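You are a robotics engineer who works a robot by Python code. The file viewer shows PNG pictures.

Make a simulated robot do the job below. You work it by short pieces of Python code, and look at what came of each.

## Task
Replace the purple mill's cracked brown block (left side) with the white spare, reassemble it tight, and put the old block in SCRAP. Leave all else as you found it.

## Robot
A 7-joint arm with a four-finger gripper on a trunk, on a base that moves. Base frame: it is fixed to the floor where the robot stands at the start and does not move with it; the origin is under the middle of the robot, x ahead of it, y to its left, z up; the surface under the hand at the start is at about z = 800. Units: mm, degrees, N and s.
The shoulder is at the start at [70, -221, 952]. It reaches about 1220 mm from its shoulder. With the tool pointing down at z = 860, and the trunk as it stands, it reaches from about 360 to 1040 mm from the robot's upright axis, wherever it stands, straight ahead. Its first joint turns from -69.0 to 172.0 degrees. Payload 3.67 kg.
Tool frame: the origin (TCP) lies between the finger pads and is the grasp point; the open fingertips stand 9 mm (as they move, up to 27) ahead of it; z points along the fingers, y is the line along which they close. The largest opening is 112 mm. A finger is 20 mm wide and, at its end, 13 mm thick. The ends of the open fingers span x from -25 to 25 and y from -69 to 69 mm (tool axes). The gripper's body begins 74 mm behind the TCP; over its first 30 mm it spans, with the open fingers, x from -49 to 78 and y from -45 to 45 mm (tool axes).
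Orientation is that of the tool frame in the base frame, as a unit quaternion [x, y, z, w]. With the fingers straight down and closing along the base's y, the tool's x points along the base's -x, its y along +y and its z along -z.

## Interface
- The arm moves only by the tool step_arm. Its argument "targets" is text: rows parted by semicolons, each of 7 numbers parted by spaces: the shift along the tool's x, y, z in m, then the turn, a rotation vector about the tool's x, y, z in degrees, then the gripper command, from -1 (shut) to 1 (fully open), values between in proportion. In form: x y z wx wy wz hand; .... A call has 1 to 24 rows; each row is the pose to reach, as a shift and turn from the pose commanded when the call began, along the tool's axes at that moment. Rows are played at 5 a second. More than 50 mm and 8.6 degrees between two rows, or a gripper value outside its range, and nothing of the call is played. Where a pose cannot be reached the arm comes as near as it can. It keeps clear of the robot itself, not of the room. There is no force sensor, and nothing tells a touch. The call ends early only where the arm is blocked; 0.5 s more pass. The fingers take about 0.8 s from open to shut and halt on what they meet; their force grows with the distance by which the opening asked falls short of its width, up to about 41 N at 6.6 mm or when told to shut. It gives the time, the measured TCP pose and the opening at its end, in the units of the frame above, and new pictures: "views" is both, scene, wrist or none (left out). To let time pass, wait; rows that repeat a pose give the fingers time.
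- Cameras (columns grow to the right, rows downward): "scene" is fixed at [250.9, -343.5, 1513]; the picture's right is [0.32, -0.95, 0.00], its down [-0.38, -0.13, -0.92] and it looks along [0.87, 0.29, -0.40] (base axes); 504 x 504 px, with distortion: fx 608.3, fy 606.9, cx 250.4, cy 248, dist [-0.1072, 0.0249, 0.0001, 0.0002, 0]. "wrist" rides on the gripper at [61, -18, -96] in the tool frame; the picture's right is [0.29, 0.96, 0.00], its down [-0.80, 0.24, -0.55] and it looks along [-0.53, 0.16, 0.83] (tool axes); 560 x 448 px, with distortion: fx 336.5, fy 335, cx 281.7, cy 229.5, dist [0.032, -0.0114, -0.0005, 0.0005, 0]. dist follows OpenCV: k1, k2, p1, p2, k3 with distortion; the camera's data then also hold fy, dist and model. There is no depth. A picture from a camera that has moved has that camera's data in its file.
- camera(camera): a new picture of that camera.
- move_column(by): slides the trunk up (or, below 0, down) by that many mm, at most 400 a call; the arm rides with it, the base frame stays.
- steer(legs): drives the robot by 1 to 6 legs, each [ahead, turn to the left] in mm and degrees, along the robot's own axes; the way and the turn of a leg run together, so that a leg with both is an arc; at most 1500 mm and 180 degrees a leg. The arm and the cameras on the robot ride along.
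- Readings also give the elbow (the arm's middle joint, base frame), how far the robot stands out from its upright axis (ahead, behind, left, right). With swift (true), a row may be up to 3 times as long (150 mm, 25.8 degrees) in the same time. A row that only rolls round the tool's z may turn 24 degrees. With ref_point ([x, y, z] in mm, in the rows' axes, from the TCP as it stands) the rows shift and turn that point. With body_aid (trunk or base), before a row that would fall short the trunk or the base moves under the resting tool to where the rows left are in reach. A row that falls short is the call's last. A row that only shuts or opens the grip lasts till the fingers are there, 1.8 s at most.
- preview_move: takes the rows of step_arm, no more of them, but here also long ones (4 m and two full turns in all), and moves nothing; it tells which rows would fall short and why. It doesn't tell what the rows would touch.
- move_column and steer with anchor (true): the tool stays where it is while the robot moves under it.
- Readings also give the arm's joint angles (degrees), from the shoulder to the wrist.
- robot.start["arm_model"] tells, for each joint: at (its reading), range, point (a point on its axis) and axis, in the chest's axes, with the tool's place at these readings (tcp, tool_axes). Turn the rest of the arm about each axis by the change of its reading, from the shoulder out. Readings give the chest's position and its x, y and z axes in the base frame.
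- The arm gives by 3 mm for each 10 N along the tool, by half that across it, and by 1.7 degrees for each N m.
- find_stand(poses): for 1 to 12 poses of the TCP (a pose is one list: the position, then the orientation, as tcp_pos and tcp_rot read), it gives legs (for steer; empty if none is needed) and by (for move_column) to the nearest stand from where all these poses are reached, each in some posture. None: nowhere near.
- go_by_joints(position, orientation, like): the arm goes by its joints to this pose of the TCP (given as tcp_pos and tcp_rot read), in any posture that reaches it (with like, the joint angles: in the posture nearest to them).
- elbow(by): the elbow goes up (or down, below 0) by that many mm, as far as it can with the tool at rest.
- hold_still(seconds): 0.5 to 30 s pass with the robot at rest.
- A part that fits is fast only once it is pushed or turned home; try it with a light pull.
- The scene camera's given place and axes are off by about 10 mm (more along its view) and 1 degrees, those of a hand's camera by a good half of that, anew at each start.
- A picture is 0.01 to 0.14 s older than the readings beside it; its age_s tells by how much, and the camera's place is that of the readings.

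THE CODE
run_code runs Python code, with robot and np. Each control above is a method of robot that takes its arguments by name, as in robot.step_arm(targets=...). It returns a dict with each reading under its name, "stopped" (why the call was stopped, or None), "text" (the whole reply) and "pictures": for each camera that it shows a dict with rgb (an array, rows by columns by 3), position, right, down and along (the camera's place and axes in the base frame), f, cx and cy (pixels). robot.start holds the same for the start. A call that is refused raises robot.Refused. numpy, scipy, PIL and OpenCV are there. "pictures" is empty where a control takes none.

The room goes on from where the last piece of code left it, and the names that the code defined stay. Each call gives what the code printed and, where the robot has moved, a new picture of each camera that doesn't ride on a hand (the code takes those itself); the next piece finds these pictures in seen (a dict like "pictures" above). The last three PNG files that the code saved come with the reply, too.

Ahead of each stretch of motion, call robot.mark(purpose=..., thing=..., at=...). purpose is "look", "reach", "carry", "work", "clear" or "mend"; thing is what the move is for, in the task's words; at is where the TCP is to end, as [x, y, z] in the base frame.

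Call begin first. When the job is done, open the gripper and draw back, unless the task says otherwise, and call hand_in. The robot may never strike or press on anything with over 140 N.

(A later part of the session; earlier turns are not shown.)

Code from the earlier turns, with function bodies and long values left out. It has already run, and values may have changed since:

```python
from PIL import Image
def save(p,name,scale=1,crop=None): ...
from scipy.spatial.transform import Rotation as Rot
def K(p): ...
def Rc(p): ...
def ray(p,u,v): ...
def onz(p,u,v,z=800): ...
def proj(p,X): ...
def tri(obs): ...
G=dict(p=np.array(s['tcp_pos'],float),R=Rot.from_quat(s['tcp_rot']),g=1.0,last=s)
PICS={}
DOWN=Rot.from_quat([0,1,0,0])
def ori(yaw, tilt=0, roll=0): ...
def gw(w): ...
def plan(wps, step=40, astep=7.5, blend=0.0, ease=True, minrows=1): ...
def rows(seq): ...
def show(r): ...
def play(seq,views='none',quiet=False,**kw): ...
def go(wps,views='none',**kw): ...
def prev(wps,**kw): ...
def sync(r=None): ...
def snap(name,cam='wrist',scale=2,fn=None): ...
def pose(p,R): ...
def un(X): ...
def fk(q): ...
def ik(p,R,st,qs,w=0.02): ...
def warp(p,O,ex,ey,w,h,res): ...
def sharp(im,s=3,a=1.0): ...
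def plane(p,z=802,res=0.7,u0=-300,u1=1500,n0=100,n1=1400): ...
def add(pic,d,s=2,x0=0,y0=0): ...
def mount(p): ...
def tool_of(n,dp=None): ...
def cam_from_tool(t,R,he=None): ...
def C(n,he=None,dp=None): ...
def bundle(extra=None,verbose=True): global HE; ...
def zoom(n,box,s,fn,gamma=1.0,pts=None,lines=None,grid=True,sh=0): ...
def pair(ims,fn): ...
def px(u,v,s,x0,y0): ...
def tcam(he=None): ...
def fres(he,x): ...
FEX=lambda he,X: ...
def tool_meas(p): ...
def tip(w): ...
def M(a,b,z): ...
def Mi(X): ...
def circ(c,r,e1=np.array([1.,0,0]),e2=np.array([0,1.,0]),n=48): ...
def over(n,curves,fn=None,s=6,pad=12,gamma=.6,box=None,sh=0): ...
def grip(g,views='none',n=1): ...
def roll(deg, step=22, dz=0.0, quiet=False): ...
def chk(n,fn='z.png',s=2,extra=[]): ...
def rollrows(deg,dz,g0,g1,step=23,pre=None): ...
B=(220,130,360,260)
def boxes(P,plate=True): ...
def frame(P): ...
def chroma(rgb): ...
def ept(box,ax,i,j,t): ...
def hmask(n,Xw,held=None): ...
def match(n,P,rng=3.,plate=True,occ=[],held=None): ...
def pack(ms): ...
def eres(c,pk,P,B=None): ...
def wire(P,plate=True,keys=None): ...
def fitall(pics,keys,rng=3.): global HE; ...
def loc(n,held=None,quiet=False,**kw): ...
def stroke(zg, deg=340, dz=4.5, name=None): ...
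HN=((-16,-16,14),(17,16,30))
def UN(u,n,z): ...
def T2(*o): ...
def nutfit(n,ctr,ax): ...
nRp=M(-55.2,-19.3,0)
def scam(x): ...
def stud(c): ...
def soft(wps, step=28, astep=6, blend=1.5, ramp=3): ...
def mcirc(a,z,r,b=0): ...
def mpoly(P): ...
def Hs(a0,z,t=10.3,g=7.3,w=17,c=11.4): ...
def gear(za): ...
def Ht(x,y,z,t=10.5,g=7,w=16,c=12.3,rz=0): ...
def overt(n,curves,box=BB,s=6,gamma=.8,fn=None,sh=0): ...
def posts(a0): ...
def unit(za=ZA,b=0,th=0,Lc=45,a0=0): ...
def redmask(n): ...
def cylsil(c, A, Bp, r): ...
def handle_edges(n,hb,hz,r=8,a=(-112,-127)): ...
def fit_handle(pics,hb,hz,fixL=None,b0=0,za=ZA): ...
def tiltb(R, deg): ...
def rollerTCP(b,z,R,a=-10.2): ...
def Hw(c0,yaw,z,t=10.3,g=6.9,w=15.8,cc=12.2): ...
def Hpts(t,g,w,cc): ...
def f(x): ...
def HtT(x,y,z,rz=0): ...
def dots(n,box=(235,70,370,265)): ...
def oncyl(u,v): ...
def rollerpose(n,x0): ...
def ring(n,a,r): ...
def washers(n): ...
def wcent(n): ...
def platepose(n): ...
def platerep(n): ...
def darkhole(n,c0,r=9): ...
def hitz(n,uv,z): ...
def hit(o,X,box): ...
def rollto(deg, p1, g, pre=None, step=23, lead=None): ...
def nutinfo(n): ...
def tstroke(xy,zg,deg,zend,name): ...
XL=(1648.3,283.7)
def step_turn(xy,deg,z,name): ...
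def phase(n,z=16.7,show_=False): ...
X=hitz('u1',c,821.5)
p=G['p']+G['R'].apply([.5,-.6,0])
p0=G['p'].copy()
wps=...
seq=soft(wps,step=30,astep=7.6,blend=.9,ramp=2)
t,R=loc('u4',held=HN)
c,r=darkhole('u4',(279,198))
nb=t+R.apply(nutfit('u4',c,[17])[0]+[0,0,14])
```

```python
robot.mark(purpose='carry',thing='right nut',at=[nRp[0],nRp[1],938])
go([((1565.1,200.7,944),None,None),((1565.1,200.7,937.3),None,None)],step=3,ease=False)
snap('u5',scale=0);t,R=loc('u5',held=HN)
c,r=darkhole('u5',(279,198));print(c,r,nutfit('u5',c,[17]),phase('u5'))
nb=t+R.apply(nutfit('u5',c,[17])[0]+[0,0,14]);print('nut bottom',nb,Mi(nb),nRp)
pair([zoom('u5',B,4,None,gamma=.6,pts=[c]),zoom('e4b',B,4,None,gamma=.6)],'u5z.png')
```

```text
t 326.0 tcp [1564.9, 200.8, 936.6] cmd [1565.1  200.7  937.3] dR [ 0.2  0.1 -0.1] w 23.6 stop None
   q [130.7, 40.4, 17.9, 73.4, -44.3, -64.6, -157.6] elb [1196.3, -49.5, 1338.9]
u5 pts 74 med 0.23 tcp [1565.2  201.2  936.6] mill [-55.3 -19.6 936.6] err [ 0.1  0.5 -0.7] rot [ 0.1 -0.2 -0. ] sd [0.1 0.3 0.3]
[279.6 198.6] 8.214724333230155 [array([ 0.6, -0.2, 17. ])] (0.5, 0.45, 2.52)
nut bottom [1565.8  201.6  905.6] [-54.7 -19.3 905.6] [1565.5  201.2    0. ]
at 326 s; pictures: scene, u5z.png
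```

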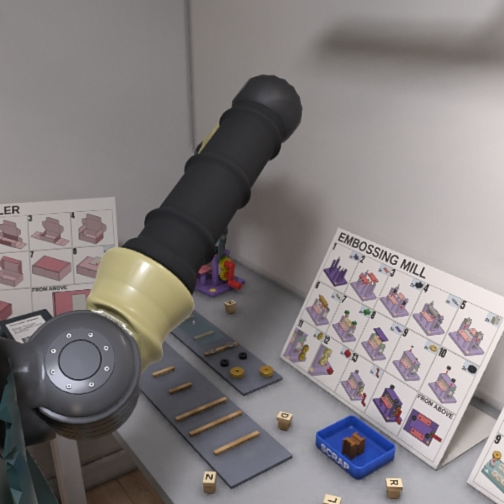

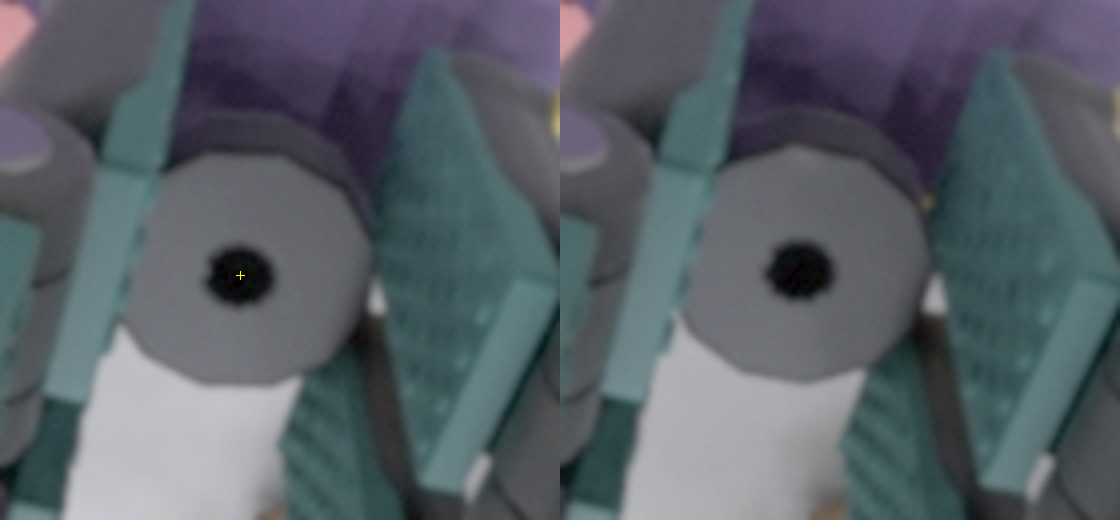

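```python
XR=(1565.6,201.3)
robot.mark(purpose='work',thing='right nut',at=[XR[0],XR[1],935])
rollto(-370,(*XR,933.2),-1,lead=((1565.3,201.0,934.8),-1))
snap('u6',scale=0);t,R=loc('u6',held=HN);print(darkhole('u6',(279,198)),phase('u6'))
if not G['last']['stopped']:
    go([((*XR,938.3),None,None)],step=3,ease=False)
    snap('u7',scale=0);t,R=loc('u7',held=HN);print(darkhole('u7',(279,198)),phase('u7'))
pair([zoom('u6',B,4,None,gamma=.6),zoom('u7',B,4,None,gamma=.6)],'u7z.png')
```

```text
t 330.3 tcp [1566.0, 202.3, 937.0] cmd [1565.6  201.3  933.2] dR [ 0.1  0.3 -0. ] w 23.6 stop None
   q [117.4, -3.3, -50.4, 73.4, 49.8, -66.7, 158.4] elb [1120.2, 305.6, 1324.0]
u6 pts 76 med 0.23 tcp [1565.3  201.6  935.8] mill [-54.9 -19.7 935.8] err [-0.3  0.3  2.6] rot [-0.1 -0.5  0.1] sd [0.1 0.2 0.2]
(array([279.6, 199. ]), np.float64(8.33015937350939)) (0.5, 0.54, 2.59)
t 330.8 tcp [1566.1, 202.3, 937.0] cmd [1565.6  201.3  938.3] dR [ 0.1  0.2 -0. ] w 23.6 stop None
   q [117.5, -3.3, -50.4, 73.4, 49.7, -66.8, 158.4] elb [1120.2, 305.6, 1324.0]
u7 pts 76 med 0.23 tcp [1565.4  201.6  935.8] mill [-54.8 -19.6 935.8] err [-0.2  0.3 -2.5] rot [-0.1 -0.3  0.1] sd [0.1 0.2 0.2]
(array([279.6, 199.1]), np.float64(8.291859587312052)) (0.5, 0.57, 2.53)
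at 331 s; pictures: scene, u7z.png
```

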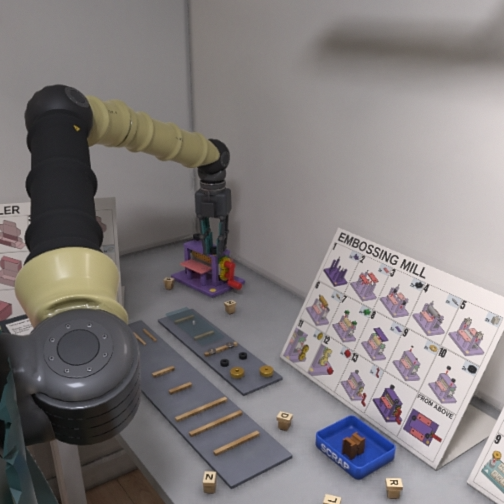

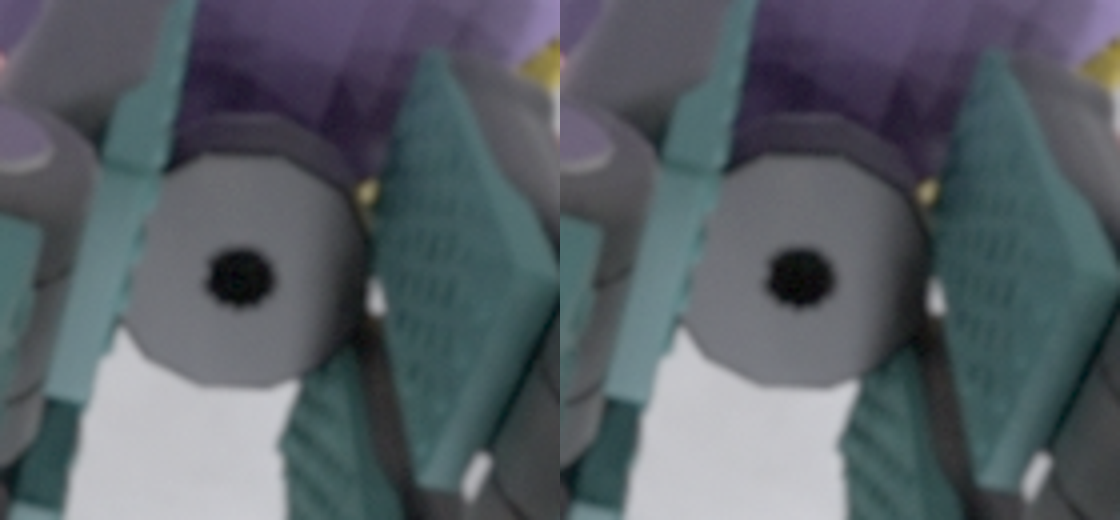

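```python
tstroke(XR,935.8,370,933.3,'v1');print(phase('v1a'),phase('v1b'))
if not G['last']['stopped']:
    tstroke(XR,934.6,370,932.2,'v2');print(phase('v2a'),phase('v2b'))
pair([zoom('v2a',B,4,None,gamma=.6),zoom('v2b',B,4,None,gamma=.6)],'v2z.png')
```

```text
t 335.1 tcp [1566.1, 202.2, 936.1] cmd [1565.6  201.3  935.8] dR [ 0.1 -0.1 -0.2] w 35.6 stop None
   q [130.4, 40.2, 17.9, 73.1, -44.3, -64.8, -157.8] elb [1194.3, -48.5, 1339.6]
t 339.5 tcp [1564.9, 201.4, 935.8] cmd [1565.6  201.3  933.3] dR [0.2 0.2 0.3] w 24.1 stop None
   q [117.4, -3.2, -50.3, 73.4, 49.9, -66.8, 158.7] elb [1122.1, 302.8, 1320.1]
v1a pts 72 med 0.24 tcp [1565.3  202.4  935.5] mill [-54.2 -20.  935.5] err [-0.3  1.1 -0.3] rot [-0.2 -0.1  0.2] sd [0.1 0.3 0.3]
  hole [281.2 200.1] 8.18 nut top z 918.0
v1b pts 75 med 0.24 tcp [1565.6  201.5  934.9] mill [-54.9 -19.4 934.9] err [-0.   0.2  1.6] rot [ 0.1 -0.4 -0.2] sd [0.1 0.2 0.2]
  hole [279.5 199.7] 8.21 nut top z 917.4
(24.5, 0.31, 2.28) (26.5, 0.37, 2.36)
t 343.9 tcp [1564.9, 200.4, 935.0] cmd [1565.6  201.3  934.6] dR [-0.1 -0.4 -0.2] w 35.5 stop None
   q [130.2, 40.2, 18.0, 73.0, -44.4, -64.9, -157.6] elb [1197.6, -51.2, 1338.7]
t 348.3 tcp [1565.7, 201.0, 931.8] cmd [1565.6  201.3  932.2] dR [ 0.2 -0.2  0.3] w 23.5 stop None
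   q [116.9, -3.3, -50.9, 73.1, 50.4, -67.3, 158.5] elb [1127.0, 303.9, 1316.0]
v2a pts 72 med 0.23 tcp [1565.4  201.4  934. ] mill [-55.  -19.5 934. ] err [-0.2  0.1 -0.6] rot [-0.3 -0.   0.1] sd [0.1 0.3 0.3]
  hole [279.2 199.9] 8.18 nut top z 917.2
v2b pts 75 med 0.23 tcp [1565.7  201.4  931.8] mill [-54.9 -19.3 931.8] err [ 0.1  0.1 -0.4] rot [ 0.1 -0.1 -0.2] sd [0.1 0.2 0.2]
  hole [279.3 202.1] 8.29 nut top z 916.4
(7.0, 0.2, 2.31) (4.5, 0.5, 2.51)
at 348 s; pictures: scene, v2z.png
```

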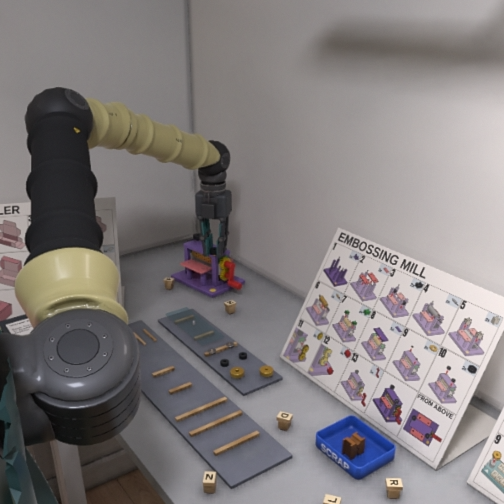

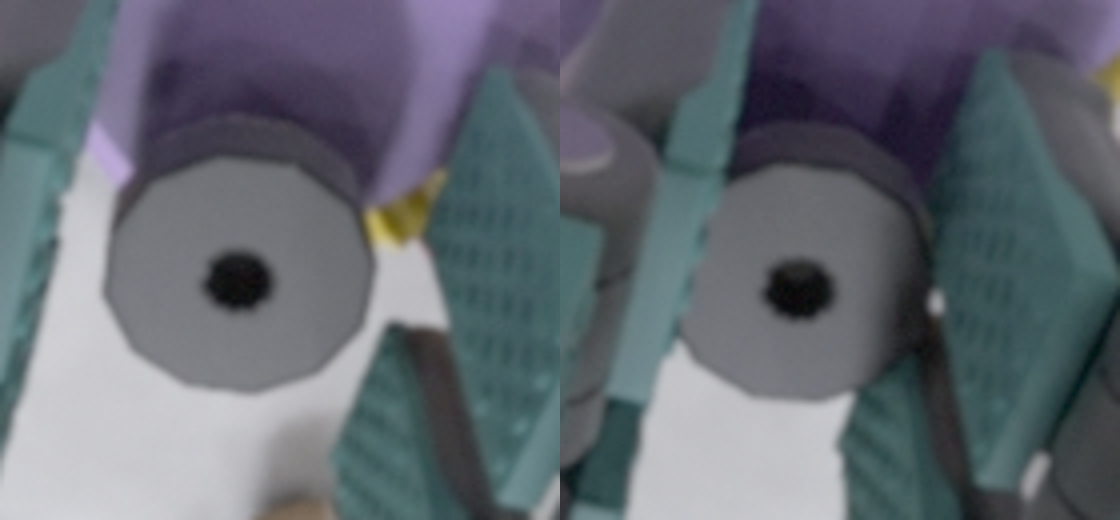

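```python
rollto(370,(*XR,933.6),gw(36),lead=((*XR,933.6),gw(36)))
snap('v3a',scale=0)
rollto(-250,(*XR,931.8),-1,pre=-1);snap('v3b',scale=0)
for n in ('v3a','v3b'): nutinfo(n);print(n,phase(n),PICS[n]['w'])
ph0=phase('v3a')[0];L=G['last'];lag=(Rot.from_quat(L['tcp_rot'])*G['R'].inv()).as_rotvec(degrees=True)[2];print('lag',lag)
ph0=phase('v3b')[0]
if lag<.8:
  for i,dg in enumerate((50,40,30)):
    ph,lag=step_turn(XR,dg,931.4,'v3c%d'%i)
    if abs((ph-ph0+15)%30-15)>4 or lag>1.3: break
pair([zoom(n,(240,155,320,235),6,None,gamma=.6) for n in('v3a','v3b',list(PICS)[-1])],'v3z.png');print(G['last']['text'])
```

```text
t 352.7 tcp [1566.0, 201.2, 934.4] cmd [1565.6  201.3  933.6] dR [ 0.  -0.1 -0.2] w 36.4 stop None
   q [130.2, 40.2, 17.9, 73.1, -44.3, -64.8, -157.7] elb [1198.6, -47.8, 1339.5]
t 356.1 tcp [1565.8, 200.9, 934.0] cmd [1565.6  201.3  931.8] dR [-0.3  0.   0.2] w 24.1 stop None
   q [126.5, 7.8, -30.1, 73.3, 23.4, -57.4, 52.6] elb [1141.8, 206.4, 1382.3]
v3a pts 72 med 0.17 tcp [1565.3  201.5  933.6] mill [-55.  -19.6 933.6] err [-0.3  0.2 -0. ] rot [-0.2 -0.   0.2] sd [0.1 0.3 0.3]
v3a (15.5, 0.44, 2.37) 36.4
v3b pts 150 med 0.13 tcp [1565.1  201.8  932.6] mill [-54.8 -20.  932.6] err [-0.5  0.5  0.8] rot [-0.1 -0.5 -0.1] sd [0.2 0.2 0.2]
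v3b (9.5, 1.78, 2.24) 24.1
lag -0.18073877028353613
t 357.4 tcp [1565.7, 201.0, 933.9] cmd [1565.6  201.3  931.4] dR [-0.1  0.1  0.3] w 24.1 stop None
   q [122.8, 2.4, -39.0, 73.3, 35.9, -60.9, 95.7] elb [1134.4, 252.9, 1361.4]
   v3c0 z 932.8 phase 12.5 0.51 lag -0.27 w 24.1
t 358.5 tcp [1565.7, 201.0, 933.8] cmd [1565.6  201.3  931.4] dR [-0.1  0.2 -0.3] w 24.1 stop None
   q [119.7, -1.0, -45.4, 73.3, 44.0, -64.0, 131.0] elb [1126.6, 281.8, 1340.7]
   v3c1 z 932.8 phase 10.5 0.39 lag 0.28 w 24.1
t 359.4 tcp [1565.8, 201.1, 933.7] cmd [1565.6  201.3  931.4] dR [-0.1  0.2 -0.3] w 23.9 stop None
   q [117.1, -3.5, -50.8, 73.3, 50.1, -66.9, 158.1] elb [1121.2, 306.7, 1320.2]
   v3c2 z 932.8 phase 9.5 0.35 lag 0.27 w 23.9
time: 359.4
tcp_pos: [1565.8, 201.1, 933.7]
tcp_rot: [0.999, 0.046, 0.002, 0.001]
gripper_width: 23.9
joint angles: [117.1, -3.5, -50.8, 73.3, 50.1, -66.9, 158.1]
elbow: [1121.2, 306.7, 1320.2]
joints allow a turn about the tool's z of: [20.0, -360.0]
trunk travel left (down, up): [-552.0, 288.0]
robot x, y, heading: [552.3, 170.9, 35.1]
stands out: [931.0, 280.0, 300.0, 621.0]
chest position: [553.8, 169.8, 1102.8]
chest axes: [[0.8185, 0.5745, 0.0001], [-0.5745, 0.8185, 0.0004], [0.0002, -0.0004, 1.0]]
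at 359 s; pictures: scene, v3z.png
```

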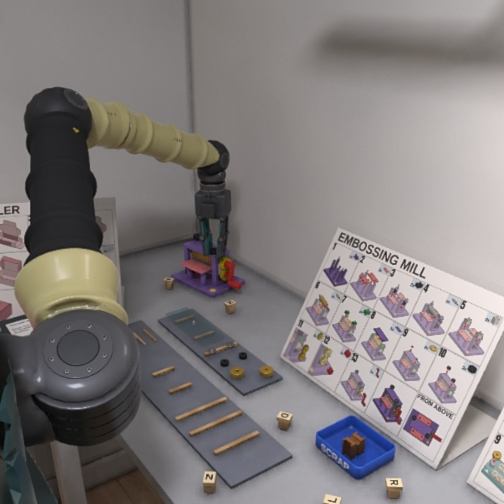

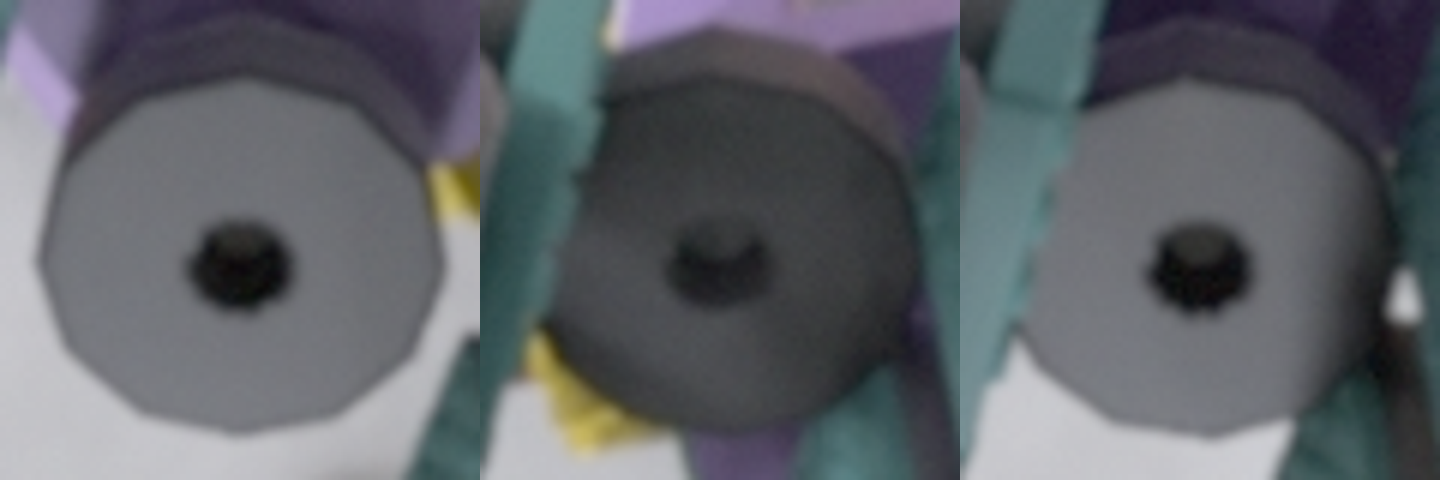

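```python
rollto(160,(*XR,932.6),gw(36),lead=((*XR,932.6),gw(36)))
snap('v4a',scale=0)
grip(-1);snap('v4g',scale=0)
for n in ('v4a','v4g'): nutinfo(n);print(n,phase(n),PICS[n]['w'])
ph0=phase('v4g')[0]
for i,dg in enumerate((35,20,15,15,15,15,15,15)):
    ph,lag=step_turn(XR,dg,931.6,'v4c%d'%i)
    if abs((ph-ph0+15)%30-15)>9 or lag>1.65: break
pair([zoom(n,(240,155,320,235),6,None,gamma=.6) for n in('v4g',list(PICS)[-2],list(PICS)[-1])],'v4z.png');print(G['last']['text'])
```

```text
t 361.6 tcp [1564.7, 202.6, 931.7] cmd [1565.6  201.3  932.6] dR [ 0.1 -0.1 -0.2] w 36.1 stop None
   q [129.0, 12.8, -22.4, 73.3, 11.5, -55.7, 19.6] elb [1150.4, 162.0, 1394.0]
t 362.1 tcp [1564.4, 202.4, 932.2] cmd [1565.6  201.3  932.6] dR [ 0.1 -0.1 -0.2] w 24.5 stop None
   q [129.1, 12.8, -22.4, 73.4, 11.5, -55.6, 19.5] elb [1150.0, 159.8, 1396.9]
v4a pts 148 med 0.09 tcp [1565.6  201.5  931.6] mill [-54.8 -19.4 931.6] err [ 0.   0.2 -1. ] rot [-0.3 -0.2  0.2] sd [0.2 0.2 0.2]
v4a (16.0, 1.06, 2.38) 36.1
v4g pts 143 med 0.08 tcp [1565.1  201.6  932.4] mill [-55.  -19.9 932.4] err [-0.5  0.3 -0.2] rot [-0.3 -0.3  0.2] sd [0.2 0.2 0.2]
v4g (18.5, 1.23, 2.62) 24.5
t 363.3 tcp [1564.6, 202.4, 932.2] cmd [1565.6  201.3  931.6] dR [-0.1  0.2 -1.2] w 24.5 stop None
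   q [126.9, 8.7, -28.7, 73.1, 21.3, -57.3, 47.6] elb [1144.3, 197.1, 1384.3]
   v4c0 z 932.0 phase 18.0 1.74 lag 1.23 w 24.5
t 364.2 tcp [1564.5, 202.4, 932.2] cmd [1565.6  201.3  931.6] dR [-0.3  0.2 -1.4] w 24.7 stop None
   q [125.7, 6.4, -32.3, 73.4, 26.6, -58.1, 64.1] elb [1139.5, 216.2, 1380.0]
   v4c1 z 932.1 phase 12.5 1.26 lag 1.44 w 24.7
t 364.9 tcp [1564.6, 202.4, 932.1] cmd [1565.6  201.3  931.6] dR [-0.2 -0.  -1.9] w 25.7 stop None
   q [124.5, 4.7, -34.9, 73.3, 30.3, -59.2, 76.7] elb [1134.3, 230.3, 1369.8]
   v4c2 z 932.3 phase 10.0 0.71 lag 1.89 w 25.7
time: 364.9
tcp_pos: [1564.6, 202.4, 932.1]
tcp_rot: [0.663, 0.748, 0.001, 0.001]
gripper_width: 25.7
joint angles: [124.5, 4.7, -34.9, 73.3, 30.3, -59.2, 76.7]
elbow: [1134.3, 230.3, 1369.8]
joints allow a turn about the tool's z of: [110.0, -300.0]
trunk travel left (down, up): [-552.0, 288.0]
robot x, y, heading: [552.3, 170.9, 35.1]
stands out: [914.0, 280.0, 300.0, 623.0]
chest position: [553.3, 170.8, 1104.9]
chest axes: [[0.8186, 0.5744, 0.0], [-0.5744, 0.8186, 0.0005], [0.0003, -0.0004, 1.0]]
at 365 s; pictures: scene, v4z.png
```

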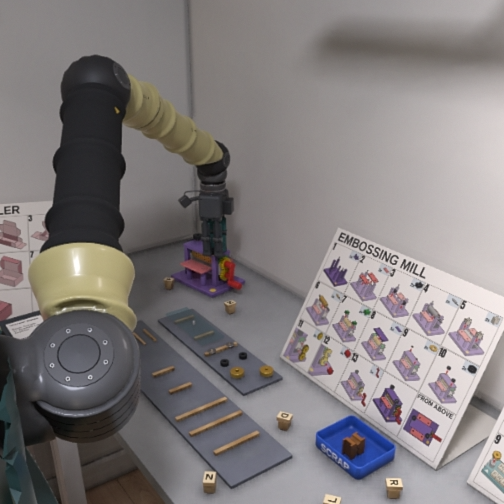

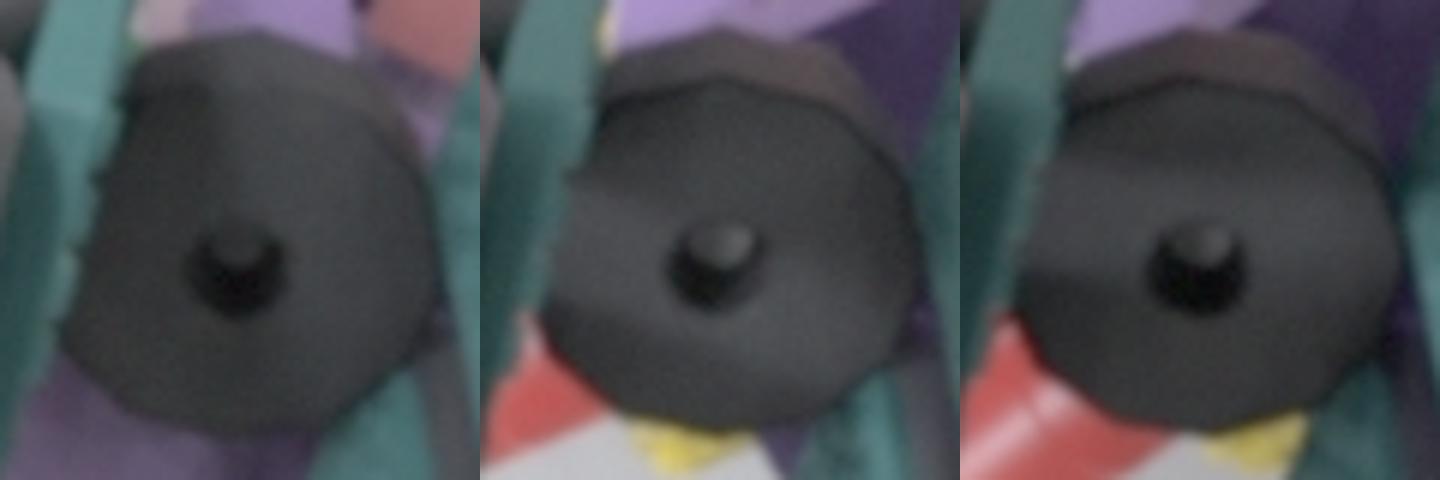

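```python
robot.mark(purpose='clear',thing='purple mill',at=[1440,190,1020])
grip(gw(44))
snap('w1',scale=0)
p0=G['p'].copy();y0=(G['R']*DOWN.inv()).as_euler('zyx',degrees=True)[0];print(y0)
wps=[(p0+[0,0,38],ori(y0+6),gw(50)),(np.array([1520,196,1005.]),ori(y0+45),gw(85)),(np.array([1440,190,1020.]),ori(10),1.)]
seq=soft(wps,step=25,astep=7.4,blend=1.2,ramp=3)
print(len(seq));print([np.round(s[0]).tolist() for s in seq])
pv=robot.preview_move(targets=rows(seq[:24]))['text'];print(pv[:400])
if 'every row is in reach' in pv and len(seq)<=24:
    play(seq);snap('w2',scale=2);snap('w3',cam='scene',scale=2)
```

```text
t 365.6 tcp [1565.0, 202.6, 930.9] cmd [1565.6  201.3  931.6] dR [-0.2 -0.   0.2] w 44.2 stop None
   q [124.3, 4.5, -35.2, 73.3, 30.8, -59.3, 78.3] elb [1134.2, 234.3, 1370.9]
-84.99999999999999
17
[[1566.0, 201.0, 937.0], [1566.0, 201.0, 949.0], [1563.0, 201.0, 963.0], [1558.0, 200.0, 975.0], [1549.0, 199.0, 982.0], [1541.0, 198.0, 989.0], [1533.0, 198.0, 995.0], [1524.0, 197.0, 1001.0], [1514.0, 196.0, 1005.0], [1503.0, 195.0, 1008.0], [1492.0, 194.0, 1010.0], [1480.0, 193.0, 1012.0], [1468.0, 192.0, 1015.0], [1458.0, 191.0, 1017.0], [1448.0, 191.0, 1018.0], [1442.0, 190.0, 1020.0], [1440.0, 190.0, 1020.0]]
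every row is in reach
t 369.3 tcp [1437.5, 189.0, 1019.8] cmd [1440.  190. 1020.] dR [-0.1  0.2  0. ] w 109.3 stop None
   q [147.6, 11.6, -19.4, 94.6, 1.4, -51.5, 1.8] elb [1049.7, 108.7, 1513.5]
at 369 s; pictures: scene, w2.png, w3.png
```

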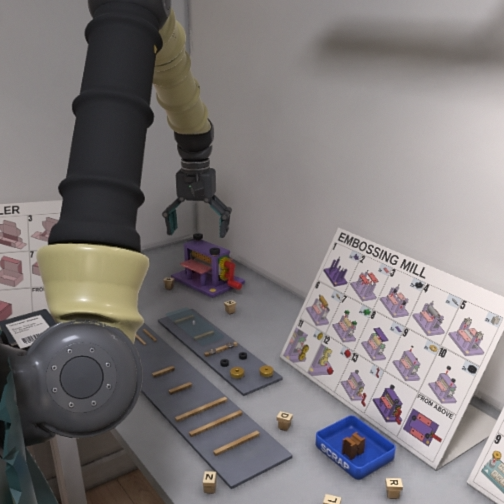

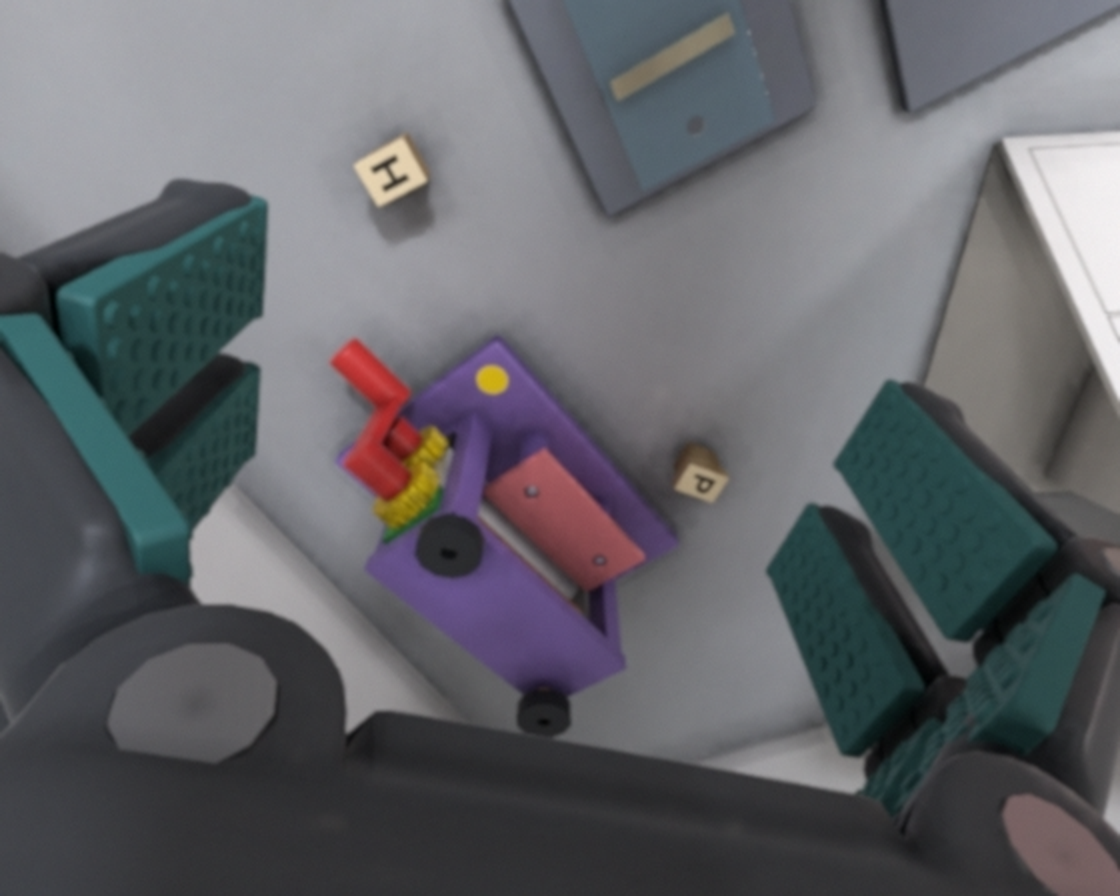

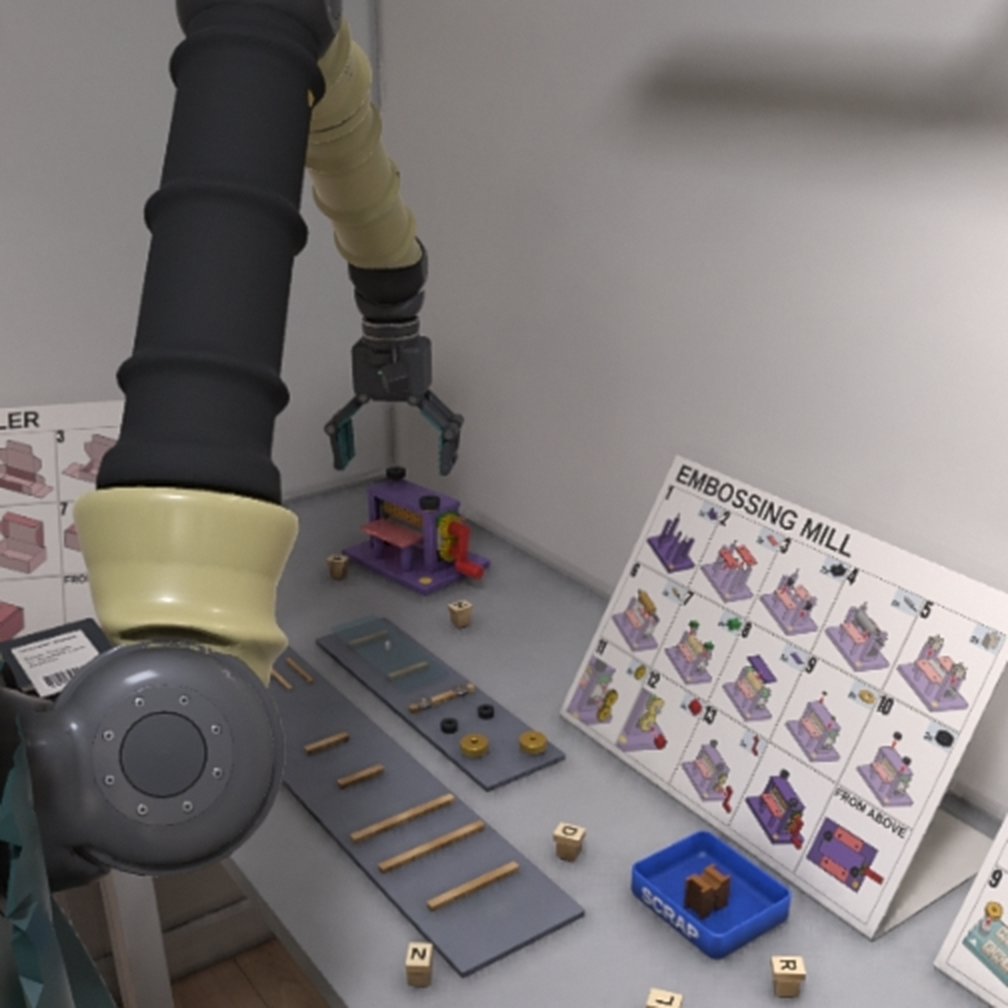

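```python
a=np.asarray(robot.start['pictures']['scene']['rgb']).astype('uint8');b=np.asarray(PICS['w3']['rgb']).astype('uint8')
Image.fromarray(np.hstack([a,b])).resize((1764,882),Image.BICUBIC).save('fin1.png')
bx=(155,220,265,325)
pair([Image.fromarray(x).crop(bx).resize((110*7,105*7),Image.BICUBIC) for x in(a,b)],'fin2.png')
zoom('w2',(155,155,355,380),5,'fin3.png',gamma=.7)
for n in ('t5','w1','c5','e2a'):
    xy=XL if n in('t5','c5') else XR
    if n=='w1': loc(n,held=HN,quiet=True)
    c,r=darkhole(n,(279,200));o,d=ray(C(n),*c);k=np.dot(np.array(xy)-o[:2],d[:2])/np.dot(d[:2],d[:2]);print(n,'nut top z',round((o+k*d)[2],1))
```

```text
t5 nut top z 913.4
w1 nut top z 914.9
c5 nut top z 915.9
e2a nut top z 915.4
at 369 s; pictures: fin1.png, fin2.png, fin3.png
```

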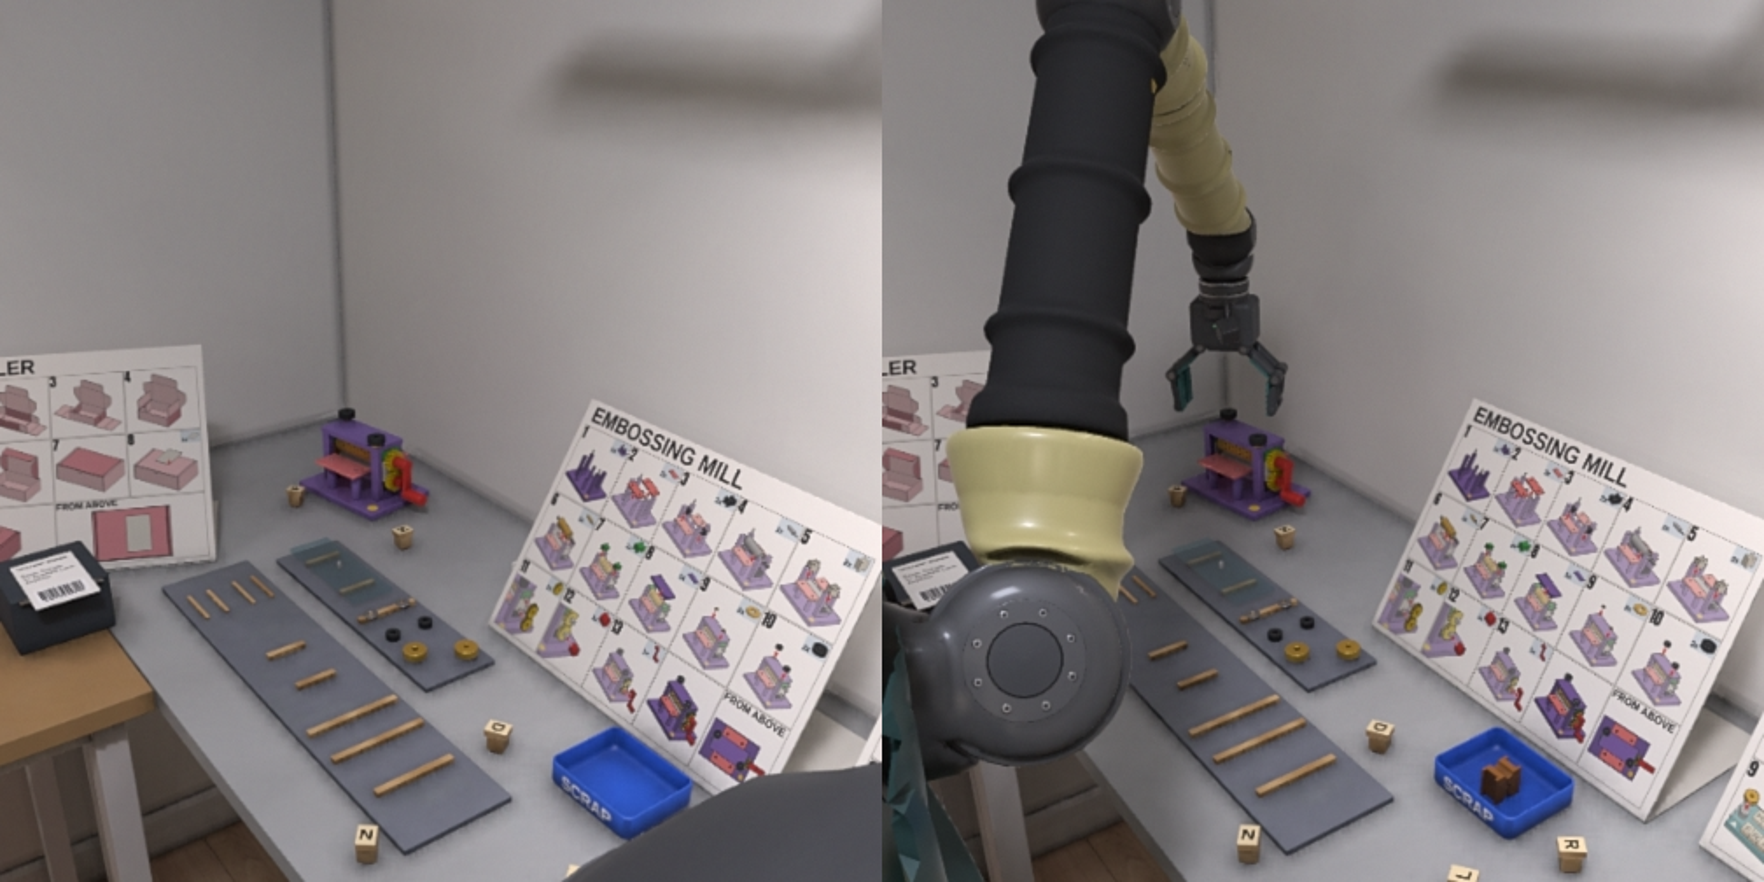

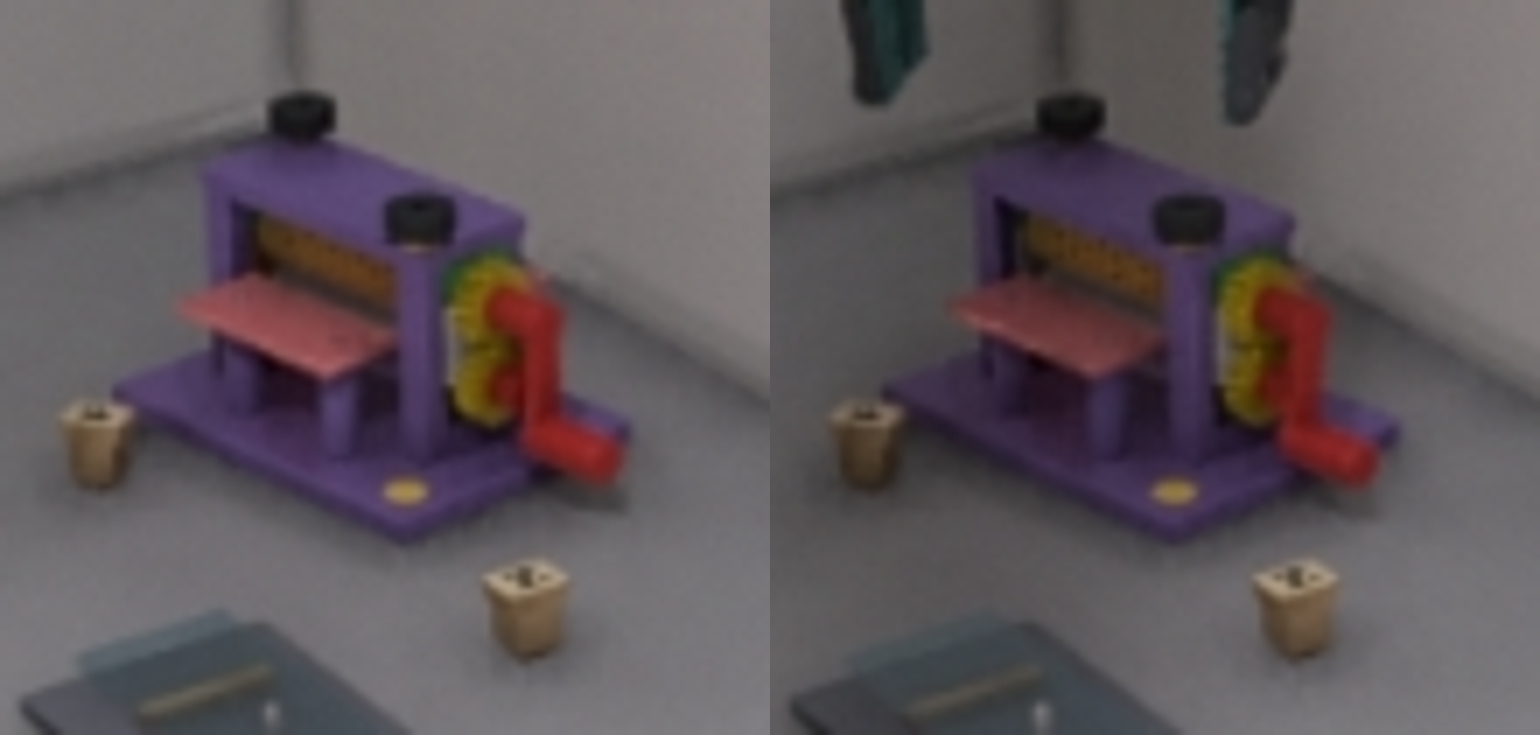

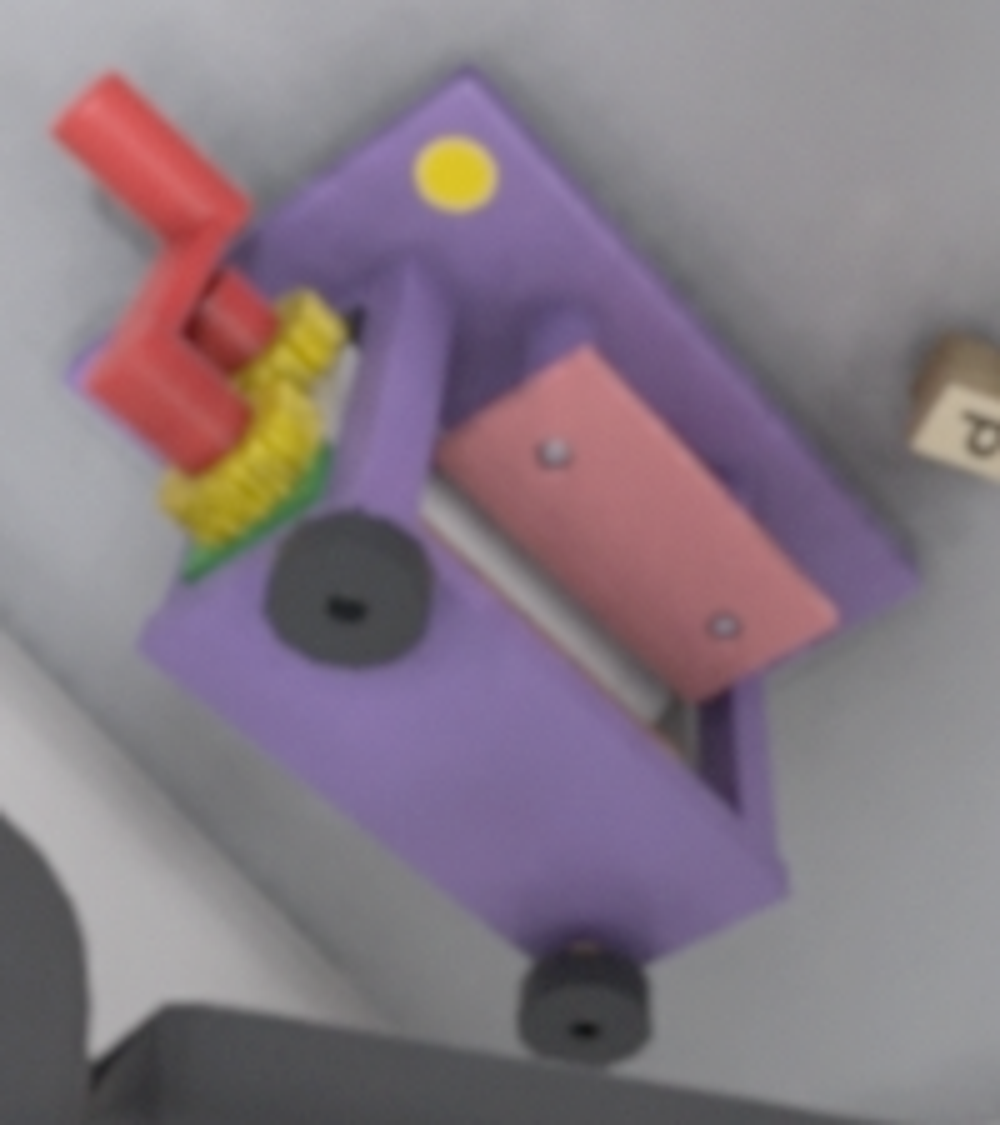

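Request:
hand_in()

```text
Handed in.
```

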